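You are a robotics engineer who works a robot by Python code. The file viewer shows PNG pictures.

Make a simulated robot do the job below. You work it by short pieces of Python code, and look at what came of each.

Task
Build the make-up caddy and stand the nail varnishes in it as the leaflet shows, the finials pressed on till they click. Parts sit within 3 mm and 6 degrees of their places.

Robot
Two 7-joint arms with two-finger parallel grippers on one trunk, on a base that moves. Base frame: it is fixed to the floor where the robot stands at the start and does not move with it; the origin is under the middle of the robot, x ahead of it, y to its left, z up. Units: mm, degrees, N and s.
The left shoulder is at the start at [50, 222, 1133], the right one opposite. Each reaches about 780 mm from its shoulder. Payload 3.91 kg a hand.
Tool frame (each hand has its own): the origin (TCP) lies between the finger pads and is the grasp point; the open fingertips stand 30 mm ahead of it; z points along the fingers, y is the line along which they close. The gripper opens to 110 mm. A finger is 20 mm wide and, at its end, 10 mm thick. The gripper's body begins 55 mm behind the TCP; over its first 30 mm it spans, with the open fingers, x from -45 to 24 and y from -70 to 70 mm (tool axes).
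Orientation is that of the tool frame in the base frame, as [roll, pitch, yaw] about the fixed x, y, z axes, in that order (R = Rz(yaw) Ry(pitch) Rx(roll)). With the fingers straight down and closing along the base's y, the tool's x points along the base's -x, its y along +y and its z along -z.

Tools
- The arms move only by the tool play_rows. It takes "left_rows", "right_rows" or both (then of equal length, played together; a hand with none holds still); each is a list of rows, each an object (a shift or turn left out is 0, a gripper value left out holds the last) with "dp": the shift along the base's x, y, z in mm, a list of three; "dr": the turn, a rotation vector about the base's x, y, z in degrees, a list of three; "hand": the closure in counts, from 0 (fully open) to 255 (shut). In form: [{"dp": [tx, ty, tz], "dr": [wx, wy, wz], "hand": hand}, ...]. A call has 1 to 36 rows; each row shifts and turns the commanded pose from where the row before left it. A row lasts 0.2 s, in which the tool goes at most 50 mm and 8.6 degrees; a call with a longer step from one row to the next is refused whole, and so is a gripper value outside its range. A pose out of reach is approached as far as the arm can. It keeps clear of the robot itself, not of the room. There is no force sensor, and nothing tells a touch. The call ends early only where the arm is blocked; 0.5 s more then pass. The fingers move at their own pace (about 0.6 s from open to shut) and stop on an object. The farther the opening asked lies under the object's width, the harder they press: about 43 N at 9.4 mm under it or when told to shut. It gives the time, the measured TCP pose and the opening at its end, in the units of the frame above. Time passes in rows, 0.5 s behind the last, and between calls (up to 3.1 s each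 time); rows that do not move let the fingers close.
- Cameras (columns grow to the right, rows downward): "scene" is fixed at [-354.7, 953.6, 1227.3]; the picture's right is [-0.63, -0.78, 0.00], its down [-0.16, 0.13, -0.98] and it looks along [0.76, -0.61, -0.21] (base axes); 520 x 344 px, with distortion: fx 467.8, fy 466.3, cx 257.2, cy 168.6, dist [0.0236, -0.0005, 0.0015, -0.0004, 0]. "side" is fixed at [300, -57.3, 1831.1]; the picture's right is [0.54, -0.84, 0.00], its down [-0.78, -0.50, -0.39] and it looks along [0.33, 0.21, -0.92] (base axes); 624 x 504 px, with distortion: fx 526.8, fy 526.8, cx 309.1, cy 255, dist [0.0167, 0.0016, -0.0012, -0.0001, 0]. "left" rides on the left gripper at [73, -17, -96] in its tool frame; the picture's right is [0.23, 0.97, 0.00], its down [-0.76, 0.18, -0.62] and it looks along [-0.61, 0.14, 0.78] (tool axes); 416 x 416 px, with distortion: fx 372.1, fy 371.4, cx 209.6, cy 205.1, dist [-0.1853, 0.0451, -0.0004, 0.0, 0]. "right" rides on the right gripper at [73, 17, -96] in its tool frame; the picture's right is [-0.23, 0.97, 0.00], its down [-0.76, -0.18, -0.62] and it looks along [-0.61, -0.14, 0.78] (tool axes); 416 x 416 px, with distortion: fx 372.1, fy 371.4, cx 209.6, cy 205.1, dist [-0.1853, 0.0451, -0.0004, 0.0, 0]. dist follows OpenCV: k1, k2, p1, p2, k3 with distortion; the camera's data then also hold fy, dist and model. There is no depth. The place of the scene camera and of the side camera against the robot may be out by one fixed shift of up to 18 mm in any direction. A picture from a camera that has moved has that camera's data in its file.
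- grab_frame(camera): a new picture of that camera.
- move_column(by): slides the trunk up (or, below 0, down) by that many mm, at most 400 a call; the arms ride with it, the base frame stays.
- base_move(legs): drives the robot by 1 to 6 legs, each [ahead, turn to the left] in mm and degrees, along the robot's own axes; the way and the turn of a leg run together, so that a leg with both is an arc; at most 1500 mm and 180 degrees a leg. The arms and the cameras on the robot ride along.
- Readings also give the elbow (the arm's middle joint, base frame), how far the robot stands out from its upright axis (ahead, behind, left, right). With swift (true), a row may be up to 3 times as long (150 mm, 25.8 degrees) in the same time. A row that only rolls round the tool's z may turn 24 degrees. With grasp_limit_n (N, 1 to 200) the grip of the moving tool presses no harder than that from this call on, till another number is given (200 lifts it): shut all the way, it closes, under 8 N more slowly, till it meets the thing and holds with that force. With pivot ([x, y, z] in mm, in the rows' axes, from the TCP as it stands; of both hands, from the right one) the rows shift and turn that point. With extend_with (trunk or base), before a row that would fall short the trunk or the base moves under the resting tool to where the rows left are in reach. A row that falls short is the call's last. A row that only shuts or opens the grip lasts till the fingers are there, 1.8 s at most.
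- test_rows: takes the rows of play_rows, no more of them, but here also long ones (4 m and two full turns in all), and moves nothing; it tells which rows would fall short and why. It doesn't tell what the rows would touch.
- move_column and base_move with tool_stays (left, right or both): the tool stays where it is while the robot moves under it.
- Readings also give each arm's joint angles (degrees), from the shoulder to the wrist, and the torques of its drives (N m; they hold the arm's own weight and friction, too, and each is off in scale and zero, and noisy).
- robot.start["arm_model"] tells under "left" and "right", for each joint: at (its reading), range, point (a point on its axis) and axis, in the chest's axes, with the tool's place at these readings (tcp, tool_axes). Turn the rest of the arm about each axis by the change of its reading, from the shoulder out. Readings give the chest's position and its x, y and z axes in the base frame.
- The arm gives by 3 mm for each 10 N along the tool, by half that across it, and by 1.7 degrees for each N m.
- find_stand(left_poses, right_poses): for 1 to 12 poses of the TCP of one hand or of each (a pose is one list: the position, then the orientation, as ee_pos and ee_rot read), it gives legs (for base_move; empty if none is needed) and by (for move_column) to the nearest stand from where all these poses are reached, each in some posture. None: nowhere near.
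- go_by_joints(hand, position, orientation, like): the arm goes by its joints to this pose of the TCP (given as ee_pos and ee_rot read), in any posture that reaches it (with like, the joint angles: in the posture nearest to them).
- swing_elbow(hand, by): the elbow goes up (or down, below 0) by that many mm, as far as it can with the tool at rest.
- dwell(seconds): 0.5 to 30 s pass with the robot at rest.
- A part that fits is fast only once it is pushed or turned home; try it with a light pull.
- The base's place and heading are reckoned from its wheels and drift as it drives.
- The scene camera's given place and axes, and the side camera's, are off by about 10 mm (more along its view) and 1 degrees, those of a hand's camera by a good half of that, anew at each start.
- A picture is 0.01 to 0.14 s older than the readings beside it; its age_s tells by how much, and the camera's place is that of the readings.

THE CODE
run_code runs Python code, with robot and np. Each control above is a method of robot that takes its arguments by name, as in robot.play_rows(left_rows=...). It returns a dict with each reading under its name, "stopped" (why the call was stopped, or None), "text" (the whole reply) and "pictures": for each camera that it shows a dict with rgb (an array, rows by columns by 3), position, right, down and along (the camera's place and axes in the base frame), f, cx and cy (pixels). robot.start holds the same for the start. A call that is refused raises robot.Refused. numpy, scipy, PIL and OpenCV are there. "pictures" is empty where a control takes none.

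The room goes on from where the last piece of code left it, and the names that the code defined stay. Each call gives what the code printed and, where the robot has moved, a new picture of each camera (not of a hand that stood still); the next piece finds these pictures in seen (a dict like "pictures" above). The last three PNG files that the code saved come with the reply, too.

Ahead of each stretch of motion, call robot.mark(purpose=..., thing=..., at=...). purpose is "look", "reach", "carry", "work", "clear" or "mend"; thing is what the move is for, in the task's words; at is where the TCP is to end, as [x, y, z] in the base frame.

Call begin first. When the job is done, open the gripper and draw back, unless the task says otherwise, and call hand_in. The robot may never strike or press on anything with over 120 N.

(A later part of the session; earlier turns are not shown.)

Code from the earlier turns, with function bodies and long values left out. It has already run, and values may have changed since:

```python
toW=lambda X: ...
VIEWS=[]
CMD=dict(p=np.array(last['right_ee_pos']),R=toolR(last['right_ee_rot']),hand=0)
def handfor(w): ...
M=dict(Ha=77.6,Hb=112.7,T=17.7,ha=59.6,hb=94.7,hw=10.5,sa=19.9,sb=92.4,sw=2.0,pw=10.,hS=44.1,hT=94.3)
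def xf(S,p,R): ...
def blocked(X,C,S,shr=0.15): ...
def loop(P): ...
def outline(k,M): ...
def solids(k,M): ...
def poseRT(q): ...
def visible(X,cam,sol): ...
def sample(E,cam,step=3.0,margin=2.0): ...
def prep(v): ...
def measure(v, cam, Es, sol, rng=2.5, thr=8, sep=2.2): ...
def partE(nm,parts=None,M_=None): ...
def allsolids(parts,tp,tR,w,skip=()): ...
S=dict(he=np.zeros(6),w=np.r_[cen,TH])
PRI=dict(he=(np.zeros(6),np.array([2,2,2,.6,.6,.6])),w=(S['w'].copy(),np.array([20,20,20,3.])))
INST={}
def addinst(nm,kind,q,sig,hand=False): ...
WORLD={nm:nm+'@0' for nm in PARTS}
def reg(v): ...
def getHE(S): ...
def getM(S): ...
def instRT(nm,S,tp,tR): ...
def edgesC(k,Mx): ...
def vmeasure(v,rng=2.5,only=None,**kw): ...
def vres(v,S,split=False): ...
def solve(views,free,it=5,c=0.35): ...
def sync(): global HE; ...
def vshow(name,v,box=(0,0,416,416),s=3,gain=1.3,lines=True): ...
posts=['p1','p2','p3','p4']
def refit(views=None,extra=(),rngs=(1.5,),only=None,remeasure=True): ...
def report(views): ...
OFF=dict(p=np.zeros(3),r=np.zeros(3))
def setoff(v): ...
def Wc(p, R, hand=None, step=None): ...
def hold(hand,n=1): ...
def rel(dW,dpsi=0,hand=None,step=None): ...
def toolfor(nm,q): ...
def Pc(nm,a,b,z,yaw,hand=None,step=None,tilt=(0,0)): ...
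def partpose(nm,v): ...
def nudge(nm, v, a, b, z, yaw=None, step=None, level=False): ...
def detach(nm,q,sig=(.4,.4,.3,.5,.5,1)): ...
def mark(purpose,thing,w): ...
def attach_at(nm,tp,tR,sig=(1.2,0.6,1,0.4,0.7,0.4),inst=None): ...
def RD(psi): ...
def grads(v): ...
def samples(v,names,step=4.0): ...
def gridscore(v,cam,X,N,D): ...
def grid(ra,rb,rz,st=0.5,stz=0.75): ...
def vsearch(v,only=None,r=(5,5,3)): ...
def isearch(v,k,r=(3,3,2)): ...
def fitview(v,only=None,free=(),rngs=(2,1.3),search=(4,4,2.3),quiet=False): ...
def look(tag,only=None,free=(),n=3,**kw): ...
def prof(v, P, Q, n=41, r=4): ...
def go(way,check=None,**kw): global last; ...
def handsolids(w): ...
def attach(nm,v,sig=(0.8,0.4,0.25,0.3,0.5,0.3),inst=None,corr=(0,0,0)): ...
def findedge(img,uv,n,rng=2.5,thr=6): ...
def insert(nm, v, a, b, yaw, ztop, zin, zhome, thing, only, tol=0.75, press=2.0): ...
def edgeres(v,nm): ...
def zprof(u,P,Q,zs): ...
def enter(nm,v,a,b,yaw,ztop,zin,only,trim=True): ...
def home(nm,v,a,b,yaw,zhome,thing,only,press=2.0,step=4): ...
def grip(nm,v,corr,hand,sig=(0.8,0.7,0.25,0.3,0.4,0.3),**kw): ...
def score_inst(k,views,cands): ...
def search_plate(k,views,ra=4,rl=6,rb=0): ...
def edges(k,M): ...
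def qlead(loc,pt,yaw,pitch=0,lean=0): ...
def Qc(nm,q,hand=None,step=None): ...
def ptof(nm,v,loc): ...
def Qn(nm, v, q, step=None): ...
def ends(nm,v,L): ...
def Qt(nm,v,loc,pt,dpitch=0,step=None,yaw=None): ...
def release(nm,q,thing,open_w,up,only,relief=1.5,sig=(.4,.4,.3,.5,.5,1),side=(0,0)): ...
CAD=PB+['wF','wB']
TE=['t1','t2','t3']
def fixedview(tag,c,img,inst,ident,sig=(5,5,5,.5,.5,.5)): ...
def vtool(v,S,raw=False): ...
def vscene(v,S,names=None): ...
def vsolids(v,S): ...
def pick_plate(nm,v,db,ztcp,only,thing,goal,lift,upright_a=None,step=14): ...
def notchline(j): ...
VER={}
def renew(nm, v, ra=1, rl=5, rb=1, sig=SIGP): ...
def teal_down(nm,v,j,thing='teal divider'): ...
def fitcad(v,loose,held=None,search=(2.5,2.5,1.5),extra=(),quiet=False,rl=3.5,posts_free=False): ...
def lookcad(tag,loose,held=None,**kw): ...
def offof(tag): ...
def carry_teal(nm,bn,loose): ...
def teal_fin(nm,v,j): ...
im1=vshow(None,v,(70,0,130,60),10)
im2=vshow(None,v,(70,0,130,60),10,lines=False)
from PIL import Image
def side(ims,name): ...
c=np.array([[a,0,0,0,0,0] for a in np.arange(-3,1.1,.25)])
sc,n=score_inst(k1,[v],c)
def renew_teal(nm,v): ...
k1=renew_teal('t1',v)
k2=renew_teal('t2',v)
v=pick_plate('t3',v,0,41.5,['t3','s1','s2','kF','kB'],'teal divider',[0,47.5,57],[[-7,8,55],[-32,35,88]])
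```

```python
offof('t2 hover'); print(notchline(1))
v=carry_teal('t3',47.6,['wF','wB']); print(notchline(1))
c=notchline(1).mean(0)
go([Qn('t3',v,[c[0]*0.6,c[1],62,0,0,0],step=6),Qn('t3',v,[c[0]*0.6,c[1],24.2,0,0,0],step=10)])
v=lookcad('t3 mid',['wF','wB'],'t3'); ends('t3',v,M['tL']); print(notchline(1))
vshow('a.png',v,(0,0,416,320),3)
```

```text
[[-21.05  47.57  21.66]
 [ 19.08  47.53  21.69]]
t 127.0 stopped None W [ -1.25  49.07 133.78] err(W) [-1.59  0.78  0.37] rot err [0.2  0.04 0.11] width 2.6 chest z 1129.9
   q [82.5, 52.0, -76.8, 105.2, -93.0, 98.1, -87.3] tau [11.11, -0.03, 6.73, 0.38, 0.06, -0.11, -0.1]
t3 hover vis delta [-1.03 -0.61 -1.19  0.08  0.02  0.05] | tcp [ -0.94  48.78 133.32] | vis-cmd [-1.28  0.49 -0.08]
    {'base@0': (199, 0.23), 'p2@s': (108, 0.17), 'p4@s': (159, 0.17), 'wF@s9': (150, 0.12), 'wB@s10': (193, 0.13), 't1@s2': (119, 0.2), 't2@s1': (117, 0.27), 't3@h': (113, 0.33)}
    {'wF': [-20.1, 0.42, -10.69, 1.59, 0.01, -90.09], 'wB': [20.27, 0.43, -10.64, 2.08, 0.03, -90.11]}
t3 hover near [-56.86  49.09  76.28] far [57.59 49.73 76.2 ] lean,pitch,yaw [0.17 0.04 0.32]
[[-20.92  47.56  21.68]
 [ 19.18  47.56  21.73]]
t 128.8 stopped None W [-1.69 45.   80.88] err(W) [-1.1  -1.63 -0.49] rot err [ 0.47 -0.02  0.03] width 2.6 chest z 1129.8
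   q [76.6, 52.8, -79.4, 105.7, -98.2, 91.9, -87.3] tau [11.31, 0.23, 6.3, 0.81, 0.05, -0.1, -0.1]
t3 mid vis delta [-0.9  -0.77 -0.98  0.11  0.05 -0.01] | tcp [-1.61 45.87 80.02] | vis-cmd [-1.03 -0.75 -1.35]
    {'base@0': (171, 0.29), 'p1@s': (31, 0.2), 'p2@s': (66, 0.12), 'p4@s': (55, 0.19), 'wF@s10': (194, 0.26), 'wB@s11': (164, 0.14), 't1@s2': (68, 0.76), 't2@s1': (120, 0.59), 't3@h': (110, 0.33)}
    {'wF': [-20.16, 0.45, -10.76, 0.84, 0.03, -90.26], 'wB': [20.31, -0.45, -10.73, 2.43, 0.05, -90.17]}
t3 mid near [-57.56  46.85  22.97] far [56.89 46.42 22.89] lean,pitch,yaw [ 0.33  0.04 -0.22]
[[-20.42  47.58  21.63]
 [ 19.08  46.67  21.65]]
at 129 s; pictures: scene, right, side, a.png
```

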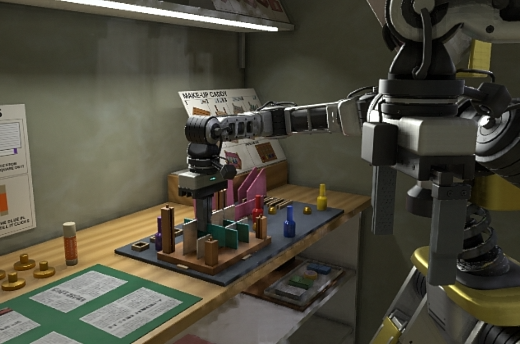

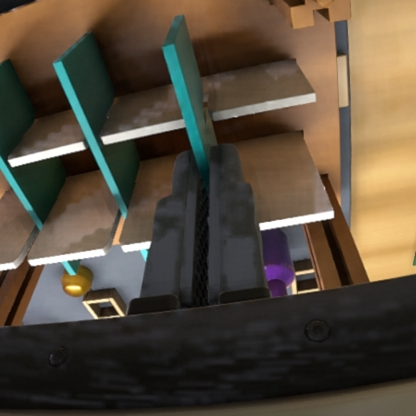

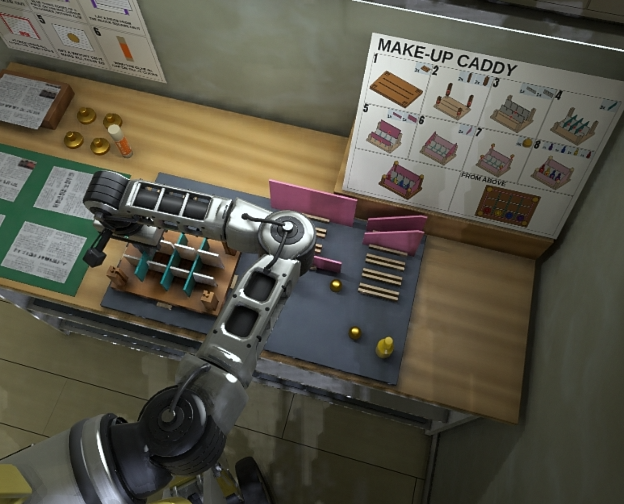

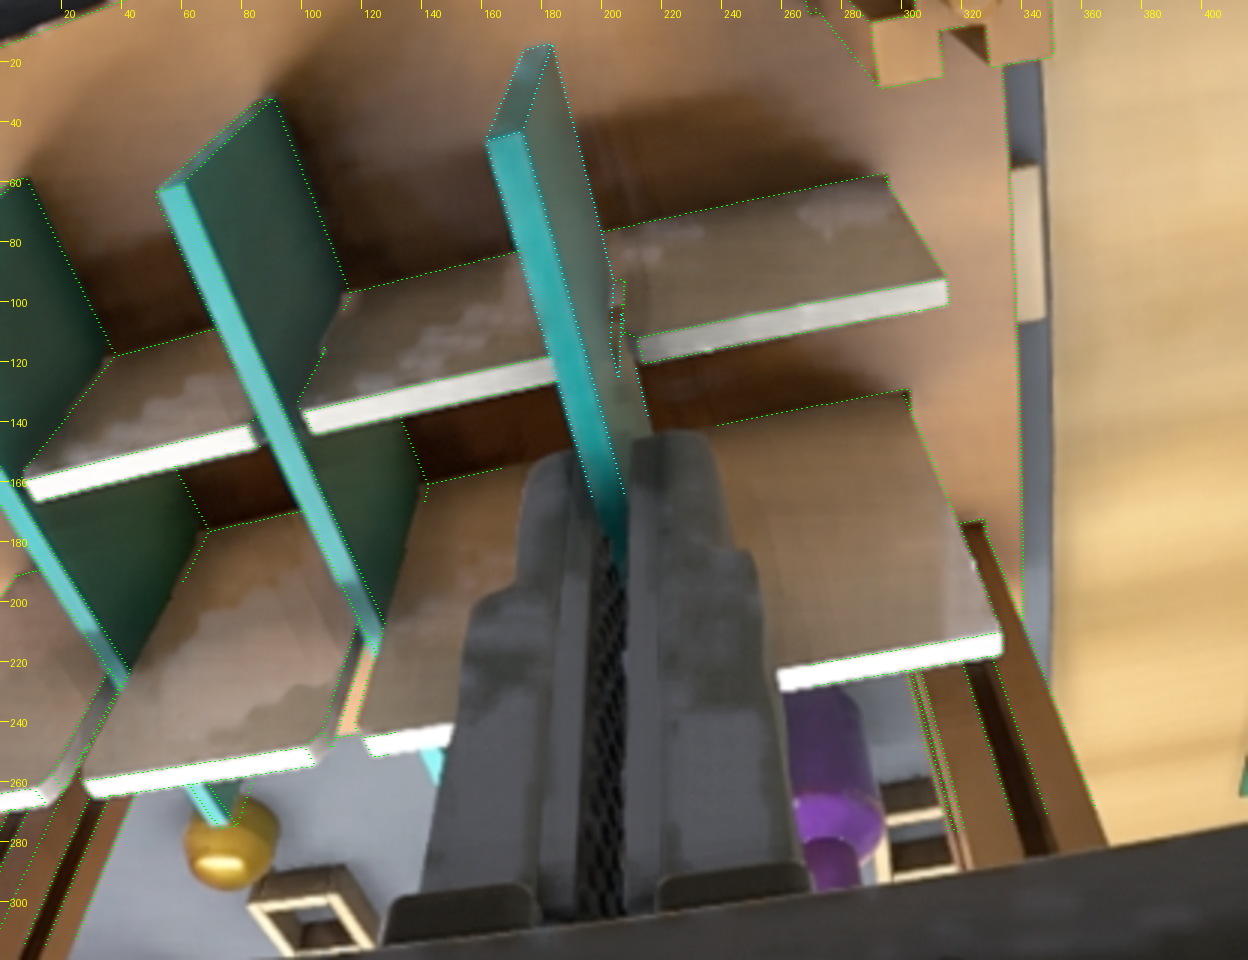

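```python
q=partpose('t3',v)
go([Qn('t3',v,[-0.3,47.2,22,q[3],q[4],q[5]]),Qn('t3',v,[-0.3,47.2,16.5,q[3],q[4],q[5]],step=2.8)])
v=lookcad('t3 in',['wF','wB'],'t3'); q=ends('t3',v,M['tL']); print(notchline(1))
if q[2]<18.2:
    setoff(v); mark('work','teal divider',toolfor('t3',[0,47.2,0,0,0,0])[0])
    go([Qn('t3',v,[q[0]*0.3+0.2,q[1]+0.5*(47.2-q[1]),-1.6,q[3],q[4],q[5]],step=4.6)])
    v=lookcad('t3 home',['wF','wB'],'t3'); q=ends('t3',v,M['tL'])
vshow('a.png',v,(0,0,416,320),3)
```

```text
t 129.7 stopped None W [-1.8  46.83 74.48] err(W) [-1.26 -0.35 -0.46] rot err [ 0.47 -0.12 -0.07] width 2.6 chest z 1129.8
   q [76.0, 52.5, -79.7, 105.3, -98.9, 91.2, -87.3] tau [11.24, 0.18, 6.2, 0.09, 0.08, -0.1, -0.14]
t3 in vis delta [-0.23 -1.23  0.03  0.07  0.07  0.07] | tcp [-1.41 47.21 74.2 ] | vis-cmd [-0.87  0.03 -0.74]
    {'base@0': (173, 0.2), 'p1@s': (36, 0.23), 'p2@s': (62, 0.09), 'p4@s': (40, 0.14), 'wF@s11': (194, 0.23), 'wB@s12': (189, 0.17), 't1@s2': (70, 0.78), 't2@s1': (126, 0.4), 't3@h': (104, 0.3)}
    {'wF': [-20.31, 0.44, -10.79, 0.03, 0.03, -90.28], 'wB': [20.36, 0.43, -10.76, 2.01, 0.04, -90.15]}
t3 in near [-57.32  48.17  17.11] far [57.13 47.76 17.13] lean,pitch,yaw [ 0.33 -0.01 -0.21]
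[[-20.1   47.57  21.61]
 [ 19.34  47.56  21.62]]
t 131.0 stopped None W [-1.87 46.64 58.98] err(W) [-1.59 -0.16  2.76] rot err [ 0.47 -0.02 -0.07] width 2.6 chest z 1130.0
   q [74.3, 52.5, -80.5, 104.6, -100.3, 89.3, -87.8] tau [9.56, -0.06, 5.13, -0.25, -0.09, -0.27, -0.11]
t3 home vis delta [-0.66  0.19 -0.5   0.11  0.05  0.12] | tcp [-0.67 46.3  58.75] | vis-cmd [-0.39 -0.51  2.54]
    {'base@0': (182, 0.25), 'p1@s': (50, 0.38), 'p2@s': (32, 0.11), 'p4@s': (11, 0.34), 'wF@s12': (200, 0.21), 'wB@s13': (207, 0.18), 't1@s2': (44, 1.05), 't2@s1': (140, 0.46), 't3@h': (92, 0.33)}
    {'wF': [-20.45, 0.04, -10.85, -0.66, 0.03, -90.23], 'wB': [20.5, 0.07, -10.86, 1.14, 0.05, -90.16]}
t3 home near [-56.65  47.06   1.71] far [57.8  46.69  1.61] lean,pitch,yaw [ 0.06  0.05 -0.18]
at 131 s; pictures: scene, right, side, a.png
```

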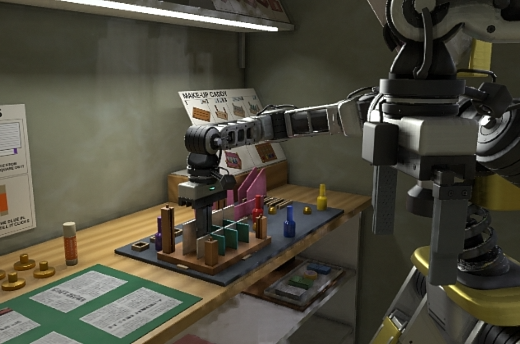

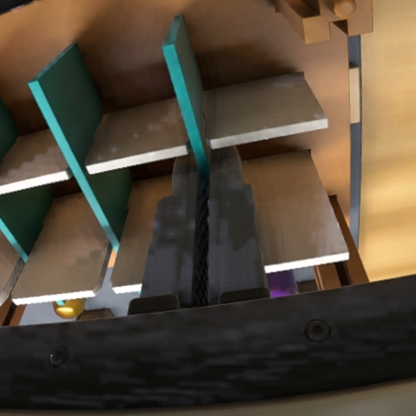

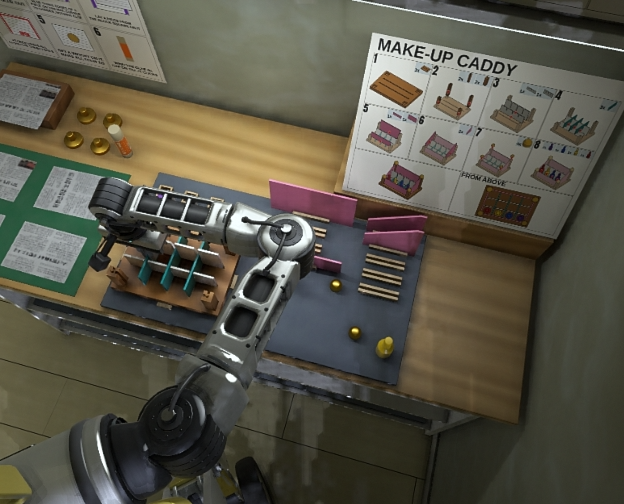

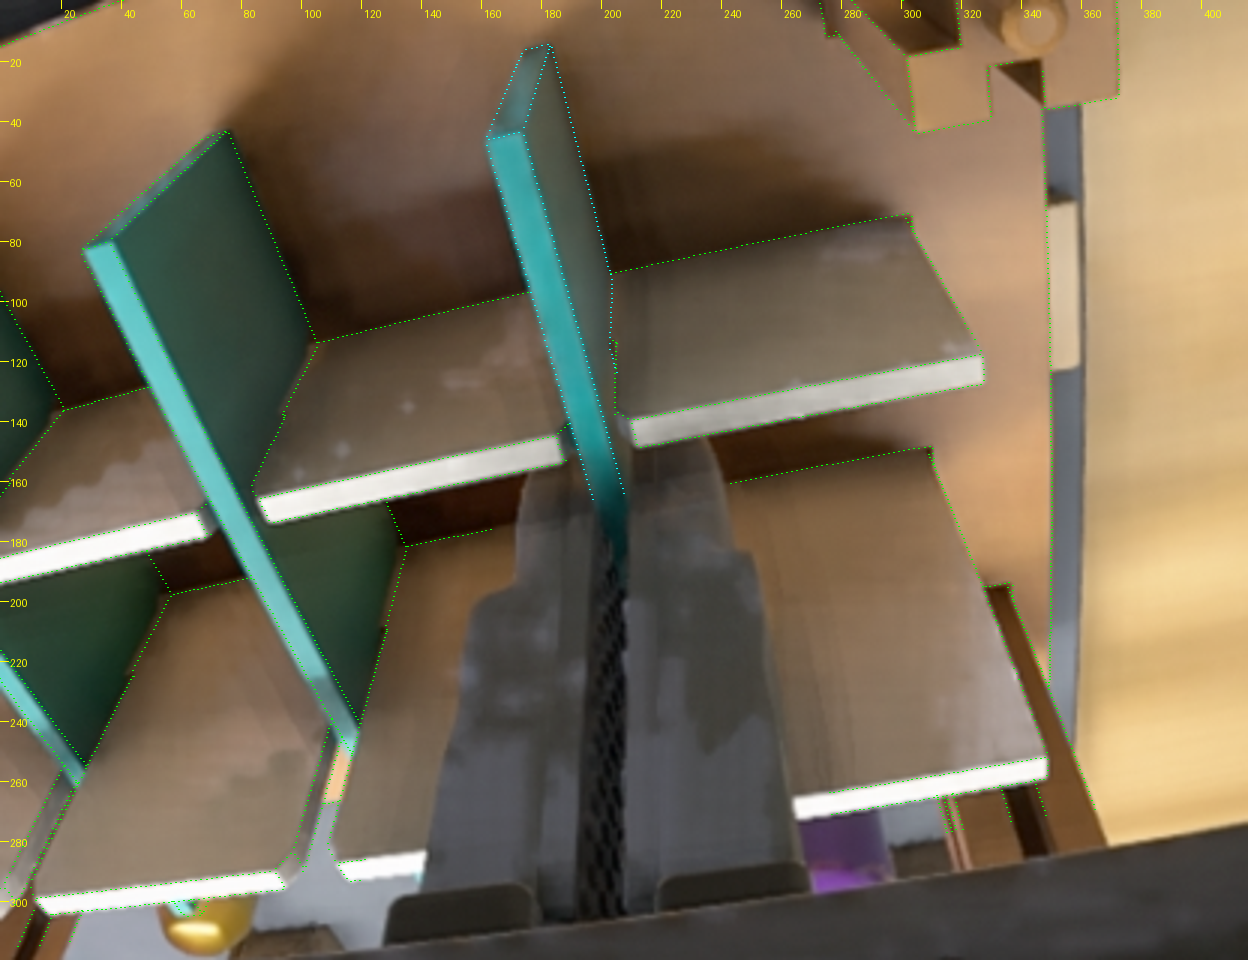

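```python
mark('clear','teal divider',toW(CMD['p'])+[0,0,60])
go([rel([0,0,2]),rel([0,0,2],hand=handfor(16)),rel([0,0,61],step=30)])
k=detach('t3',[0.3,47,0.5,0,0,0],sig=(.8,.6,1.0,1,.4,.5))
v=lookcad('t3 left',['wF','wB'],'t3'); ks=[renew_teal(n,v) for n in TE]; PRI[ks[2]][1][2]=1.0
fitview(v,CAD+TE,free=ks+[WORLD['wF'],WORLD['wB']],search=None,rngs=(1.3,1.3)); print([S[k].round(2) for k in ks])
vshow('a.png',v,(0,0,416,320),3)
print(PRI[ks[2]])
```

```text
t 132.4 stopped None W [ -1.42  46.7  116.98] err(W) [-1.14 -0.1  -0.24] rot err [ 0.17 -0.22  0.02] width 15.7 chest z 1129.8
   q [80.2, 52.3, -76.9, 105.6, -95.0, 96.8, -86.9] tau [12.54, 0.0, 7.05, -0.05, 0.26, 0.11, -0.1]
t3 left vis delta [ 0.42 -0.62 -1.59  0.12 -0.03  0.02] | tcp [ -0.8   47.16 116.93] | vis-cmd [-0.52  0.35 -0.28]
    {'base@0': (196, 0.35), 'p1@s': (2, 0.16), 'p2@s': (103, 0.17), 'p4@s': (146, 0.17), 'wF@s13': (165, 0.14), 'wB@s14': (168, 0.13), 't1@s2': (94, 0.68), 't2@s1': (119, 0.57), 't3@s': (110, 0.26)}
    {'wF': [-20.51, 0.0, -10.86, -0.68, 0.04, -90.27], 'wB': [20.47, -0.01, -10.86, 1.01, 0.06, -90.19]}
t3 left vis delta [ 0.3  -0.75 -1.16  0.12  0.02  0.1 ] | tcp [ -0.92  47.02 117.36] | vis-cmd [-0.64  0.22  0.14]
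    {'base@0': (200, 0.24), 'p1@s': (2, 0.35), 'p2@s': (103, 0.12), 'p4@s': (146, 0.17), 'wF@s13': (166, 0.14), 'wB@s14': (168, 0.14), 't1@s3': (113, 0.18), 't2@s2': (119, 0.27), 't3@s1': (108, 0.25)}
[array([ -0.79, -46.5 ,   0.23,   1.61,  -0.16,  -0.66]), array([ 0.08,  0.04,  0.16,  0.59, -0.1 , -0.26]), array([ 0.94, 46.58,  0.08,  0.13, -0.  , -0.05])]
(array([ 0.9 , 46.78,  0.29,  0.08, -0.  , -0.1 ]), array([0.8, 0.5, 1. , 1. , 0.3, 0.4]))
at 132 s; pictures: scene, right, side, a.png
```

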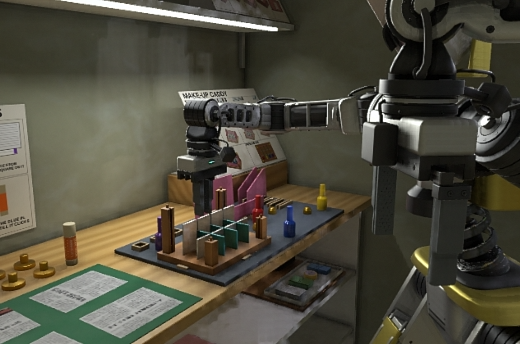

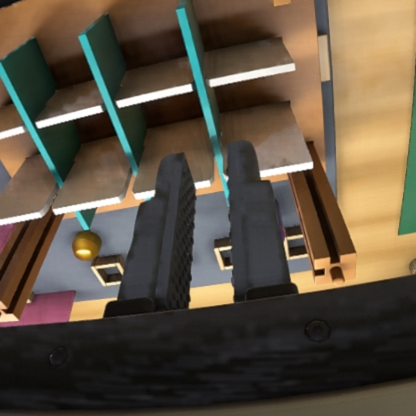

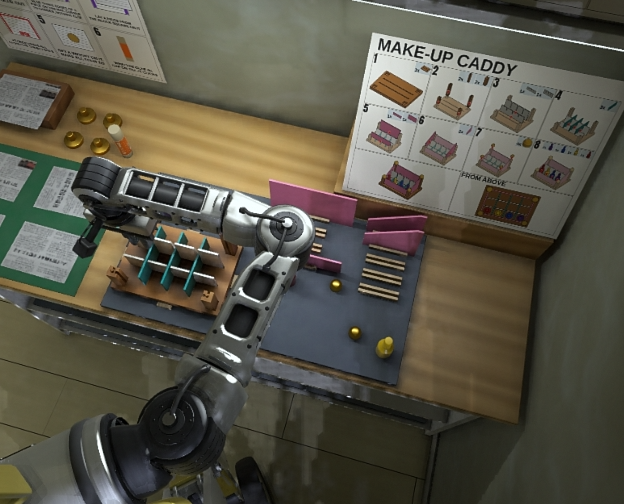

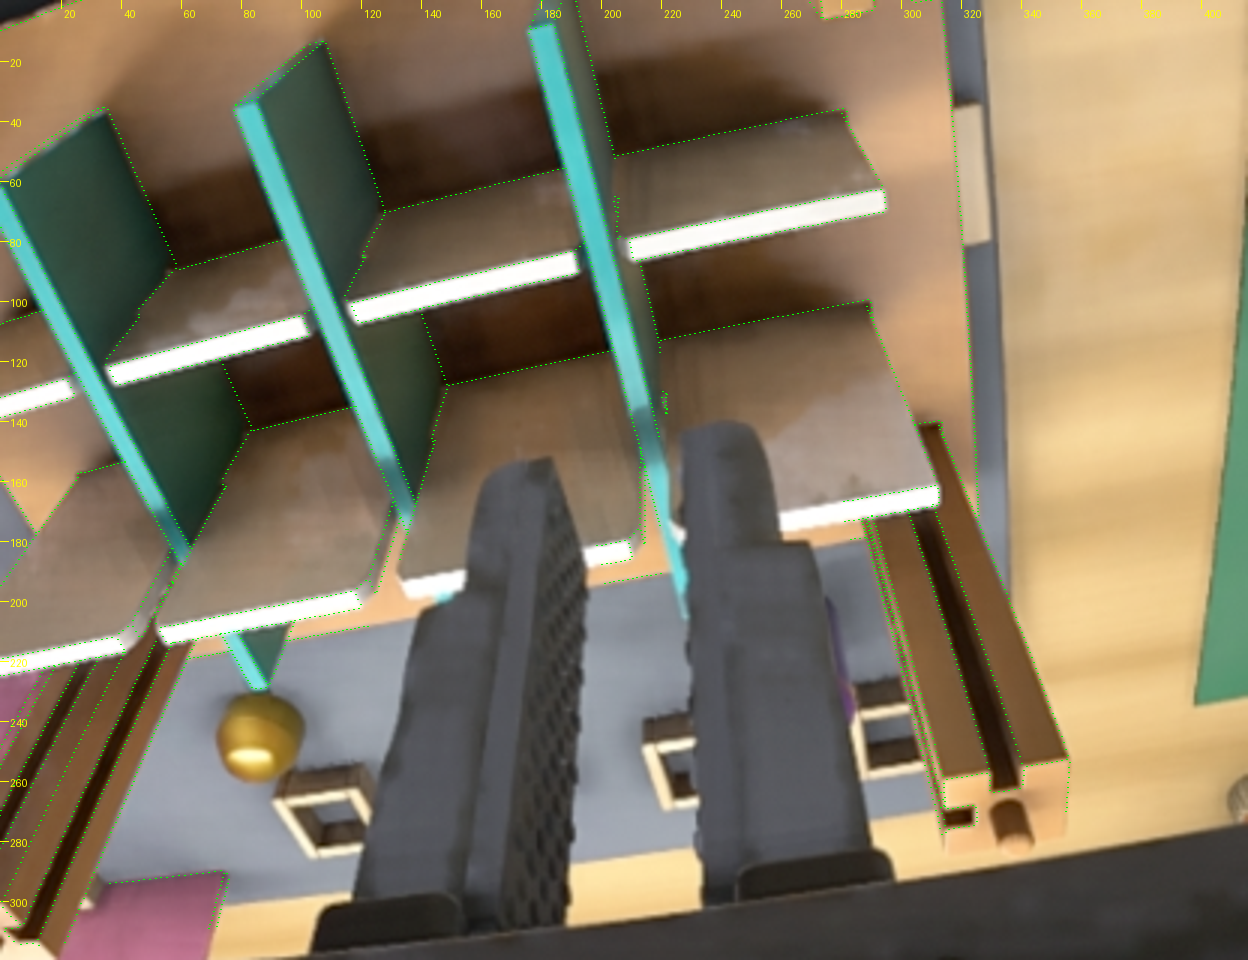

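```python
print(S['kF@0'],[ (w['tag'],(vtool(w,S)[0]).round(1),(vtool(w,S)[0]-toW(w['cmd'][0])).round(1)) for w in VIEWS if 'wF' in w['tag'] or 'wB' in w['tag']])
offof('over wF') if any(w['tag']=='over wF' for w in VIEWS) else offof('at wF')
mark('reach','front wall',[77,-199.8,43.7])
go([Wc([8,-105,121],-42,step=45),Wc([55,-182,108],-76,step=45),Wc([75.5,-198.5,84],-90,step=30),Wc([76.6,-199.6,72],-90,step=14)])
v=look('over kF',only=['kF','kB','s1','s2'])
vshow('a.png',v,(0,0,416,320),3)
```

```text
[  76.95 -230.29  -15.81    0.13   -0.    -90.06] [('over wF', array([ 111.7, -192.4,   97.9]), array([-1. , -2.5, -0. ])), ('at wF', array([ 113.3, -192.1,   45.7]), array([-0.3, -2. ,  0.7])), ('wF lifted', array([  86.1, -193.2,  133.9]), array([-2.5, -3.2, -1.1])), ('wF hover', array([-22.4,  40.5,  65.2]), array([-3.4, -0.1, -1.3])), ('wF low', array([-19.6,  39.3,  65. ]), array([-2.4, -0.8, -0.8])), ('wF corner', array([-19.6,  40.1,  60.7]), array([-1.7,  0.1, -0.1])), ('wF corner2', array([-19.9,  40.2,  59.8]), array([-1.2, -0.7,  0.2])), ('wF level', array([-21.1,  39.6,  57.5]), array([-1.7, -0.7, -0. ])), ('wF home', array([-20.8,  39.9,  52.6]), array([-1.8, -0.3,  0.1])), ('wF home2', array([-20.8,  39.6,  50.5]), array([-1.8, -0.1,  1.5])), ('wF left', array([-19.7,  38.6,  94.9]), array([-0.8, -1.1,  0.9])), ('over wB', array([ 146.1, -190.6,  101.8]), array([-0.1, -0.3, -0.2])), ('at wB', array([ 146.6, -189.2,   72. ]), array([-0.2,  0. ,  0.4])), ('wB lifted', array([ 113. , -189.4,  162.1]), array([-0.8, -0.2,  0.4])), ('wB hover', array([21.8, 43.3, 92.5]), array([-0.3,  0. , -0.5])), ('wB low', array([19.6, 43.2, 91.4]), array([-1.1, -0. , -0.1])), ('wB corner', array([18.6, 43.8, 85.1]), array([-1.7,  0.2, -0.4])), ('wB level', array([20.3, 42. , 83.6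]), array([-0.7,  0.3, -0.2])), ('wB home', array([19.8, 40.9, 76.8]), array([-0.6, -0.5,  1.4])), ('wB left', array([ 18.2,  40.7, 127.5]), array([-2.3, -1.5,  0.6]))]
t 135.7 stopped None W [  75.12 -198.01   70.18] err(W) [-2.44 -0.86 -1.83] rot err [-0.06  0.07 -0.14] width 15.7 chest z 1129.8
   q [67.5, 92.9, -76.6, 107.1, -91.7, 81.0, -34.8] tau [5.77, 3.39, 6.49, 0.19, 0.04, -0.12, 0.01]
over kF vis delta [ 0.16  0.12  0.29  0.01 -0.03 -0.01] | tcp [  76.26 -197.34   71.93] | vis-cmd [-1.31 -0.2  -0.08]
    {'kF@0': (111, 0.13), 'kB@0': (38, 0.11), 's1@0': (2, 0.31)}
at 136 s; pictures: scene, right, side, a.png
```

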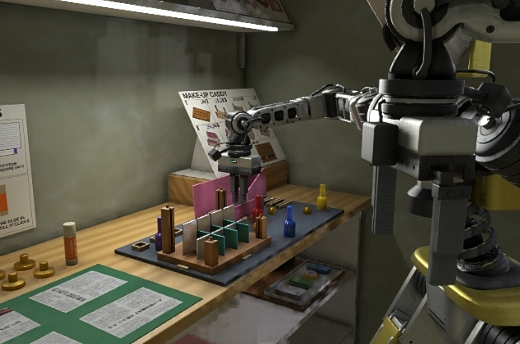

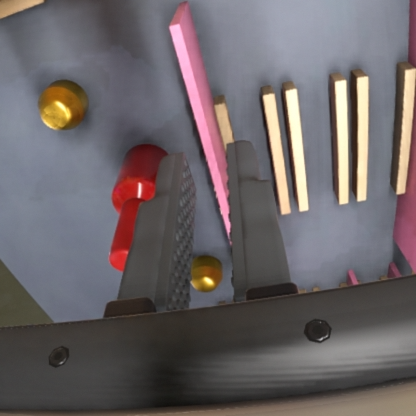

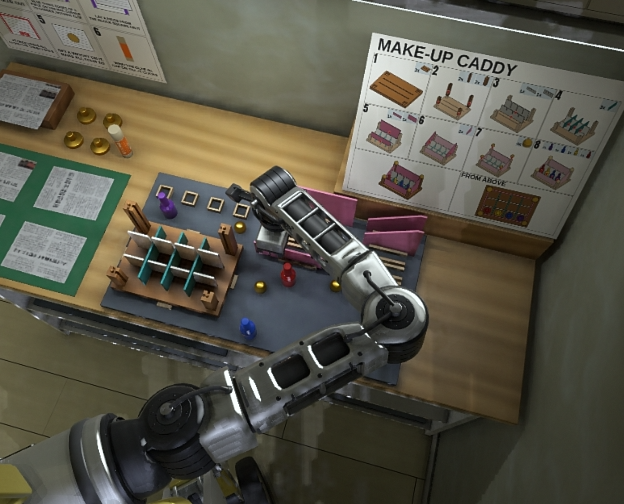

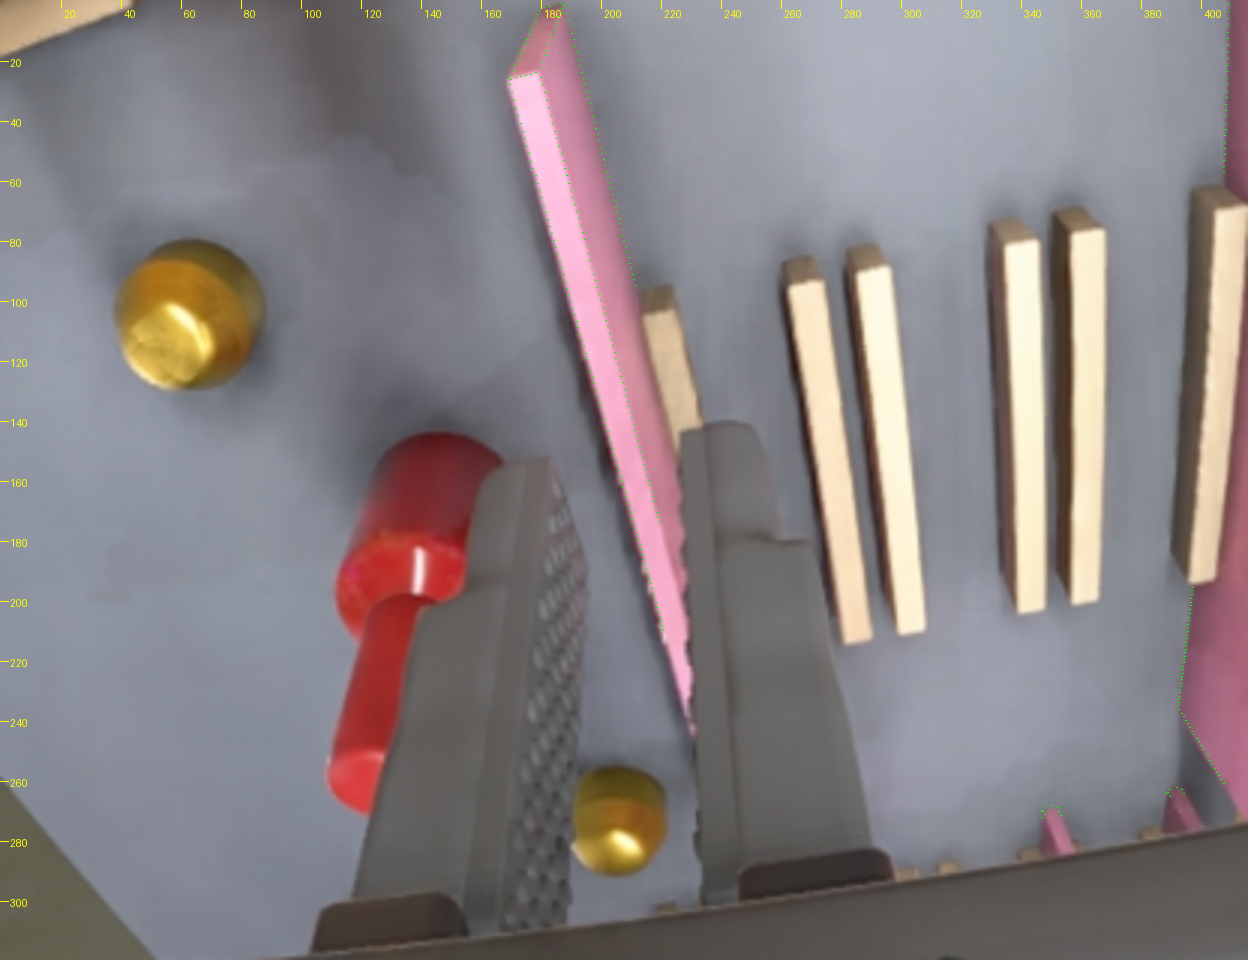

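```python
print(M)
v=pick_plate('kF',v,30.8,43.7,['kF','kB','s1','s2'],'front wall',[-60,31,59.5],[[-6,0,55],[-30,2,90]])
vshow('a.png',v,(0,0,416,320),3)
```

```text
{'Ha': np.float64(77.85496552307518), 'Hb': np.float64(112.89986686037032), 'T': np.float64(15.8), 'ha': np.float64(60.013973565969195), 'hb': np.float64(95.0850335670143), 'hw': np.float64(10.651506956200302), 'sa': np.float64(20.00856485946193), 'sb': np.float64(93.11772853724662), 'sw': np.float64(2.502967037142503), 'pw': np.float64(9.83327579235017), 'hS': np.float64(44.1), 'hT': np.float64(94.3), 'gw': np.float64(2.610180522801448), 'gd': np.float64(4.989786826582807), 'LS': np.float64(61.204768899348736), 'LT': np.float64(110.74238108312376), 't': np.float64(3.8025947108264444), 'wL': np.float64(92.21780370129568), 'wF': np.float64(54.21180813725501), 'wB': np.float64(80.60782865082624), 'pitch': np.float64(47.145980417568374), 'nw': np.float64(2.4845001169866974), 'nz': np.float64(32.37120146294668), 'kL': np.float64(89.42482671441078), 'kF': np.float64(49.501032528905306), 'kB': np.float64(98.52541218752367), 'tL': np.float64(57.225712463953734), 'tH': np.float64(43.140150820749106), 'tn': np.float64(21.7), 'sL': np.float64(54.62161759443676), 's0': np.float64(42.19148110788793), 's1': np.float64(98.25460210434089), 'sf': np.float64(10.290464082681915)}
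t 136.7 stopped None W [  76.6  -200.2    43.38] err(W) [-1.22 -0.9  -0.4 ] rot err [ 0.13  0.06 -0.01] width 15.7 chest z 1129.9
   q [64.5, 92.4, -79.0, 105.8, -92.8, 75.7, -35.7] tau [6.26, 2.95, 6.65, -0.22, 0.05, 0.03, -0.08]
at kF vis delta [ 0.72 -0.44 -0.25 -0.01  0.   -0.09] | tcp [  77.01 -200.11   44.08] | vis-cmd [-0.81 -0.82  0.3 ]
    {'kF@0': (122, 0.19), 'kB@0': (14, 0.1)}
t 137.2 stopped None W [  76.82 -199.85   43.38] err(W) [-1.   -0.56 -0.4 ] rot err [ 0.14 -0.04 -0.01] width 2.7 chest z 1129.8
   q [64.5, 92.3, -78.9, 105.8, -92.8, 75.7, -35.6] tau [5.87, 3.93, 6.49, 0.12, 0.14, 0.01, -0.11]
seen in hand [ -30.4    -0.08   59.77 -179.79    0.22 -179.75]
t 138.5 stopped None W [  47.77 -197.36  134.88] err(W) [-0.04 -0.07  1.1 ] rot err [ 0.14 -0.04 -0.01] width 2.7 chest z 1129.8
   q [70.7, 97.5, -68.7, 114.7, -86.7, 90.7, -31.9] tau [5.06, 1.97, 6.28, -1.0, 0.22, 0.0, -0.11]
kF lifted vis delta [ 0.32 -0.79  0.82 -0.03 -0.05 -0.07] | tcp [  47.83 -197.02  134.59] | vis-cmd [0.01 0.27 0.8 ]
    {'kF@h': (101, 0.1), 'kB@0': (28, 0.18), 's1@0': (31, 0.23), 's2@0': (16, 0.49)}
[ -30.63    0.33   59.74 -179.98    0.18 -179.98]
at 138 s; pictures: scene, right, side, a.png
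```

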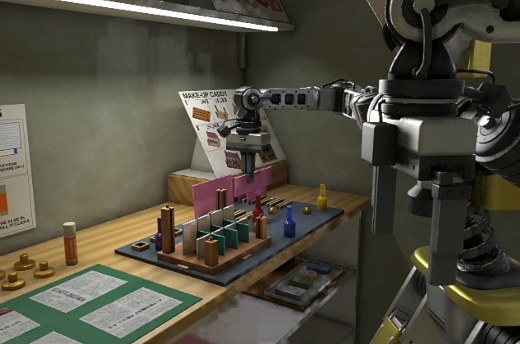

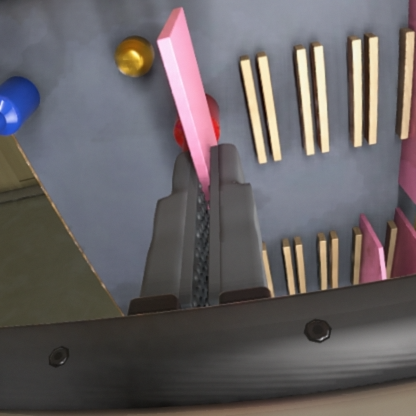

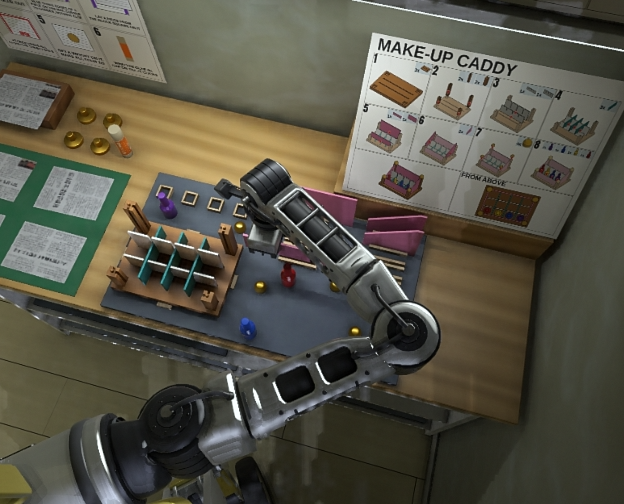

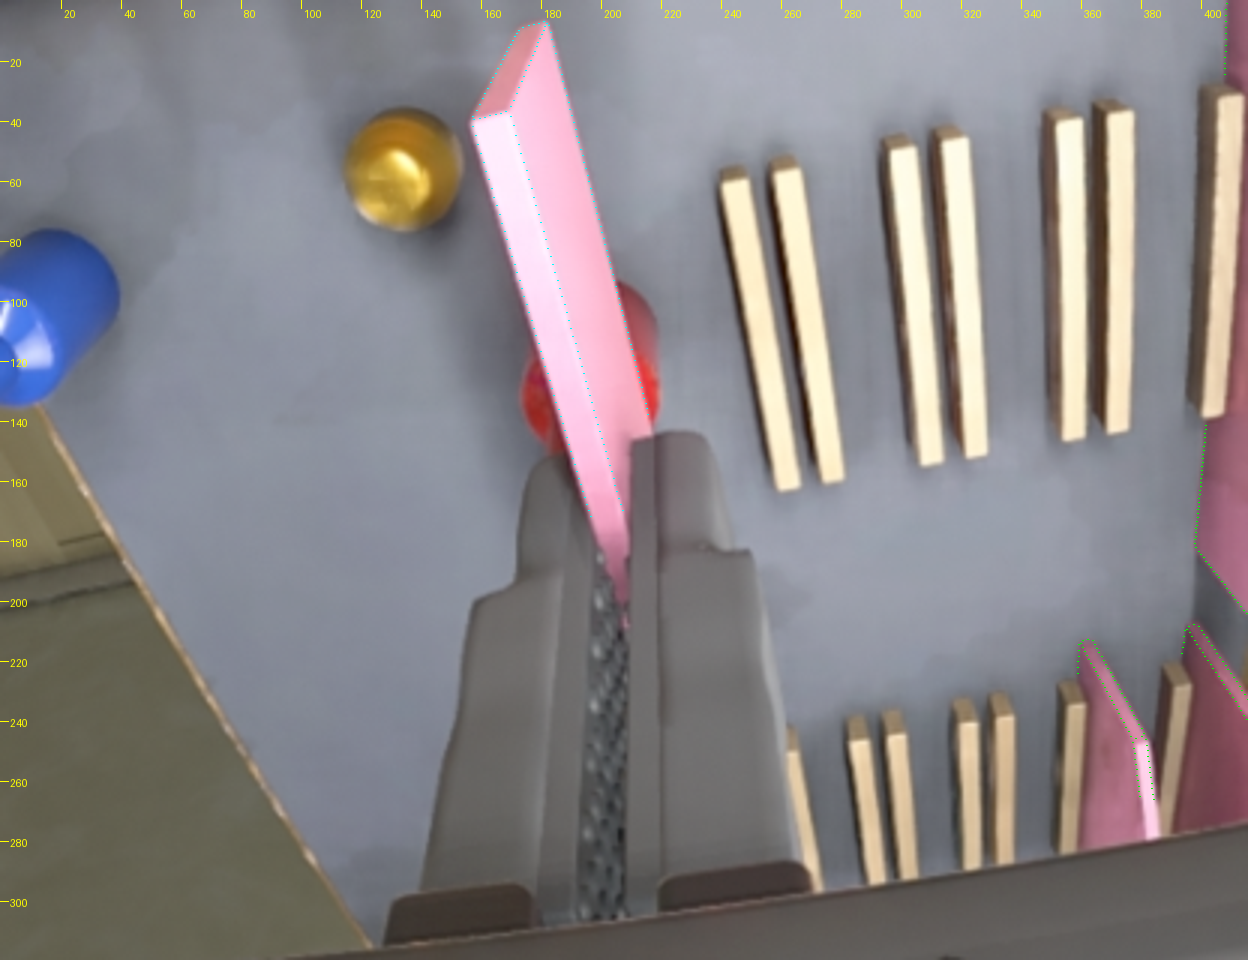

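```python
print(INST[WORLD['p1']],[ (n,S[WORLD[n]].round(2)) for n in posts])
def ptop(n):
    p,R=poseRT(S[WORLD[n]]); L=M['LS'] if n in('p1','p3') else M['LT']; return p+R@np.array([0,0,L])
print([ (n,ptop(n).round(2)) for n in posts])
kL=M['kL']; NEAR=(-kL,0,0); FAR=(kL,0,0)
offof('wF hover'); OFF['p']=np.array([-2.4,-0.5,-0.7])
go([Pc('kF',-8,-165,77,-90,step=42),Pc('kF',-52,-55,76,-90,step=42),Qc('kF',qlead(NEAR,(-60,80,68),-90,-1.5),step=35),Qc('kF',qlead(NEAR,(-60.2,88,63),-90,-2),step=10)])
v=lookcad('kF hover',['wF','wB'],'kF'); ends('kF',v,kL)
vshow('a.png',v,(0,0,416,320),3)
```

```text
{'kind': 'LS', 'hand': False} [('p1', array([-60.1 ,  95.44, -10.29,   0.21,  -0.02,  90.33])), ('p2', array([59.75, 94.92, -9.94,  0.1 ,  0.26, -0.19])), ('p3', array([ -59.98,  -94.86,  -10.28,    0.25,    0.02, -180.08])), ('p4', array([ 60.26, -95.36,  -9.93,  -0.08,   0.37, -90.39]))]
[('p1', array([-59.88,  95.43,  50.91])), ('p2', array([ 60.25,  94.73, 100.8 ])), ('p3', array([-60.  , -94.59,  50.93])), ('p4', array([ 60.42, -96.08, 100.81]))]
t 140.4 stopped None W [-58.44  31.56 124.88] err(W) [-0.31 -0.08 -0.68] rot err [0.11 0.07 0.23] width 2.7 chest z 1131.6
   q [78.5, 53.3, -75.1, 117.5, -92.9, 99.8, 13.8] tau [10.8, 0.55, 6.34, 0.92, 0.06, -0.06, -0.06]
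kF hover vis delta [-0.97 -0.86  0.27 -0.06  0.09  0.09] | tcp [-58.38  31.47 124.01] | vis-cmd [-0.25 -0.18 -1.55]
    {'base@0': (72, 0.24), 'p1@s': (7, 0.11), 'p4@s': (101, 0.1), 'kF@h': (89, 0.09), 'wF@s14': (130, 0.16), 'wB@s15': (211, 0.17), 't1@s3': (116, 0.13), 't2@s2': (137, 0.2), 't3@s1': (148, 0.23)}
    {'wF': [-20.49, -0.14, -10.83, -0.61, 0.04, -90.15], 'wB': [20.37, -0.14, -10.78, 0.86, 0.04, -90.06]}
kF hover near [-58.47  88.25  62.08] far [-57.97 -90.48  68.54] lean,pitch,yaw [ -0.33  -2.07 -89.84]
at 140 s; pictures: scene, right, side, a.png
```

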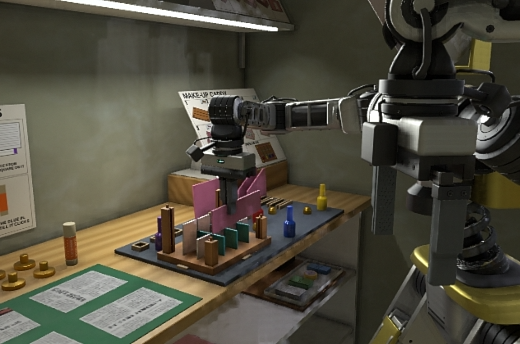

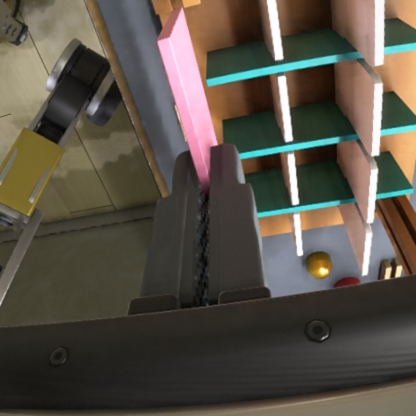

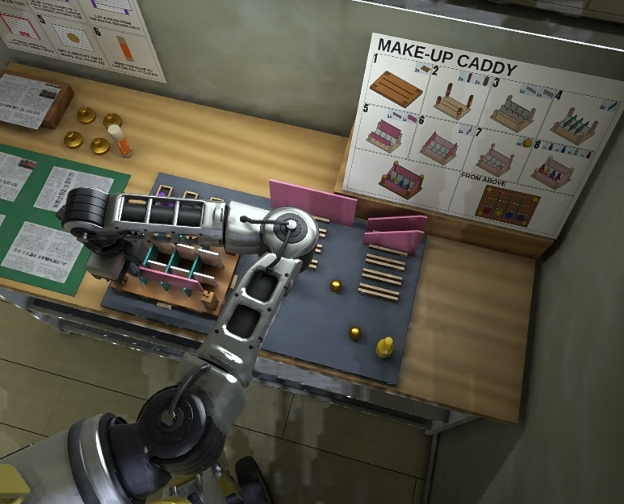

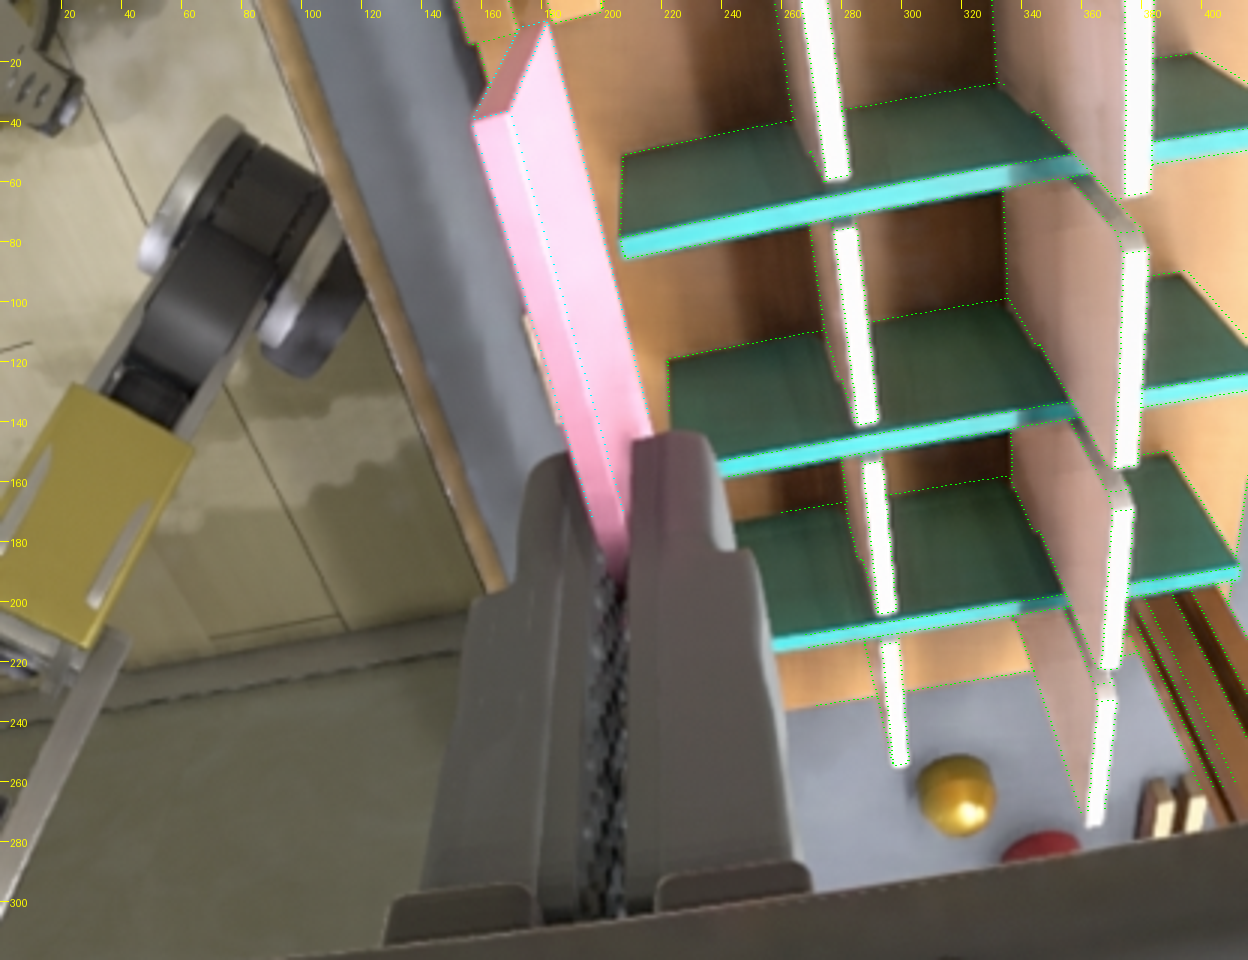

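```python
fitview(v,CAD+TE+['kF'],free=[WORLD[n] for n in TE+['wF','wB','kF']],search=None,rngs=(1.3,)); print([S[WORLD[n]].round(2) for n in TE]); ends('kF',v,kL)
go([Qn('kF',v,qlead(NEAR,(-60.0,88.7,53.5),-90.0,-2,0),step=5)])
v=lookcad('kF low',[],'kF'); ends('kF',v,kL)
vshow('a.png',v,(100,0,300,160),6)
```

```text
kF hover vis delta [-1.12 -0.58  0.65 -0.03  0.08  0.09] | tcp [-58.53  31.75 124.39] | vis-cmd [-0.41  0.1  -1.17]
    {'base@0': (73, 0.21), 'p1@s': (7, 0.58), 'p4@s': (100, 0.11), 'kF@h': (89, 0.09), 'wF@s14': (130, 0.17), 'wB@s15': (212, 0.17), 't1@s3': (116, 0.12), 't2@s2': (137, 0.15), 't3@s1': (149, 0.19)}
[array([ -0.75, -46.51,   0.23,   1.6 ,  -0.14,  -0.59]), array([-0.45,  0.08,  0.13,  0.64, -0.21, -0.31]), array([ 0.41, 46.82, -0.36,  0.48,  0.01, -0.07])]
kF hover near [-58.6   88.56  62.48] far [-58.12 -90.17  68.86] lean,pitch,yaw [ -0.32  -2.04 -89.84]
t 141.1 stopped None W [-61.35  30.76 115.08] err(W) [-1.35 -0.98 -1.45] rot err [0.46 0.08 0.38] width 2.7 chest z 1131.6
   q [77.4, 53.7, -75.6, 118.4, -94.5, 98.5, 14.1] tau [10.59, 0.7, 5.79, 0.24, 0.06, -0.03, -0.18]
kF low vis delta [-0.4  -0.65 -1.36 -0.01  0.1   0.11] | tcp [-60.17  31.12 115.68] | vis-cmd [-0.17 -0.62 -0.85]
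    {'base@0': (76, 0.22), 'p1@s': (15, 0.67), 'p4@s': (79, 0.11), 'kF@h': (92, 0.11), 'wF@s14': (142, 0.14), 'wB@s15': (214, 0.18), 't1@s3': (104, 0.11), 't2@s2': (121, 0.15), 't3@s1': (124, 0.2)}
    {}
kF low near [-59.72  88.42  54.25] far [-59.36 -90.36  59.19] lean,pitch,yaw [  0.18  -1.58 -89.88]
at 141 s; pictures: scene, right, side, a.png
```

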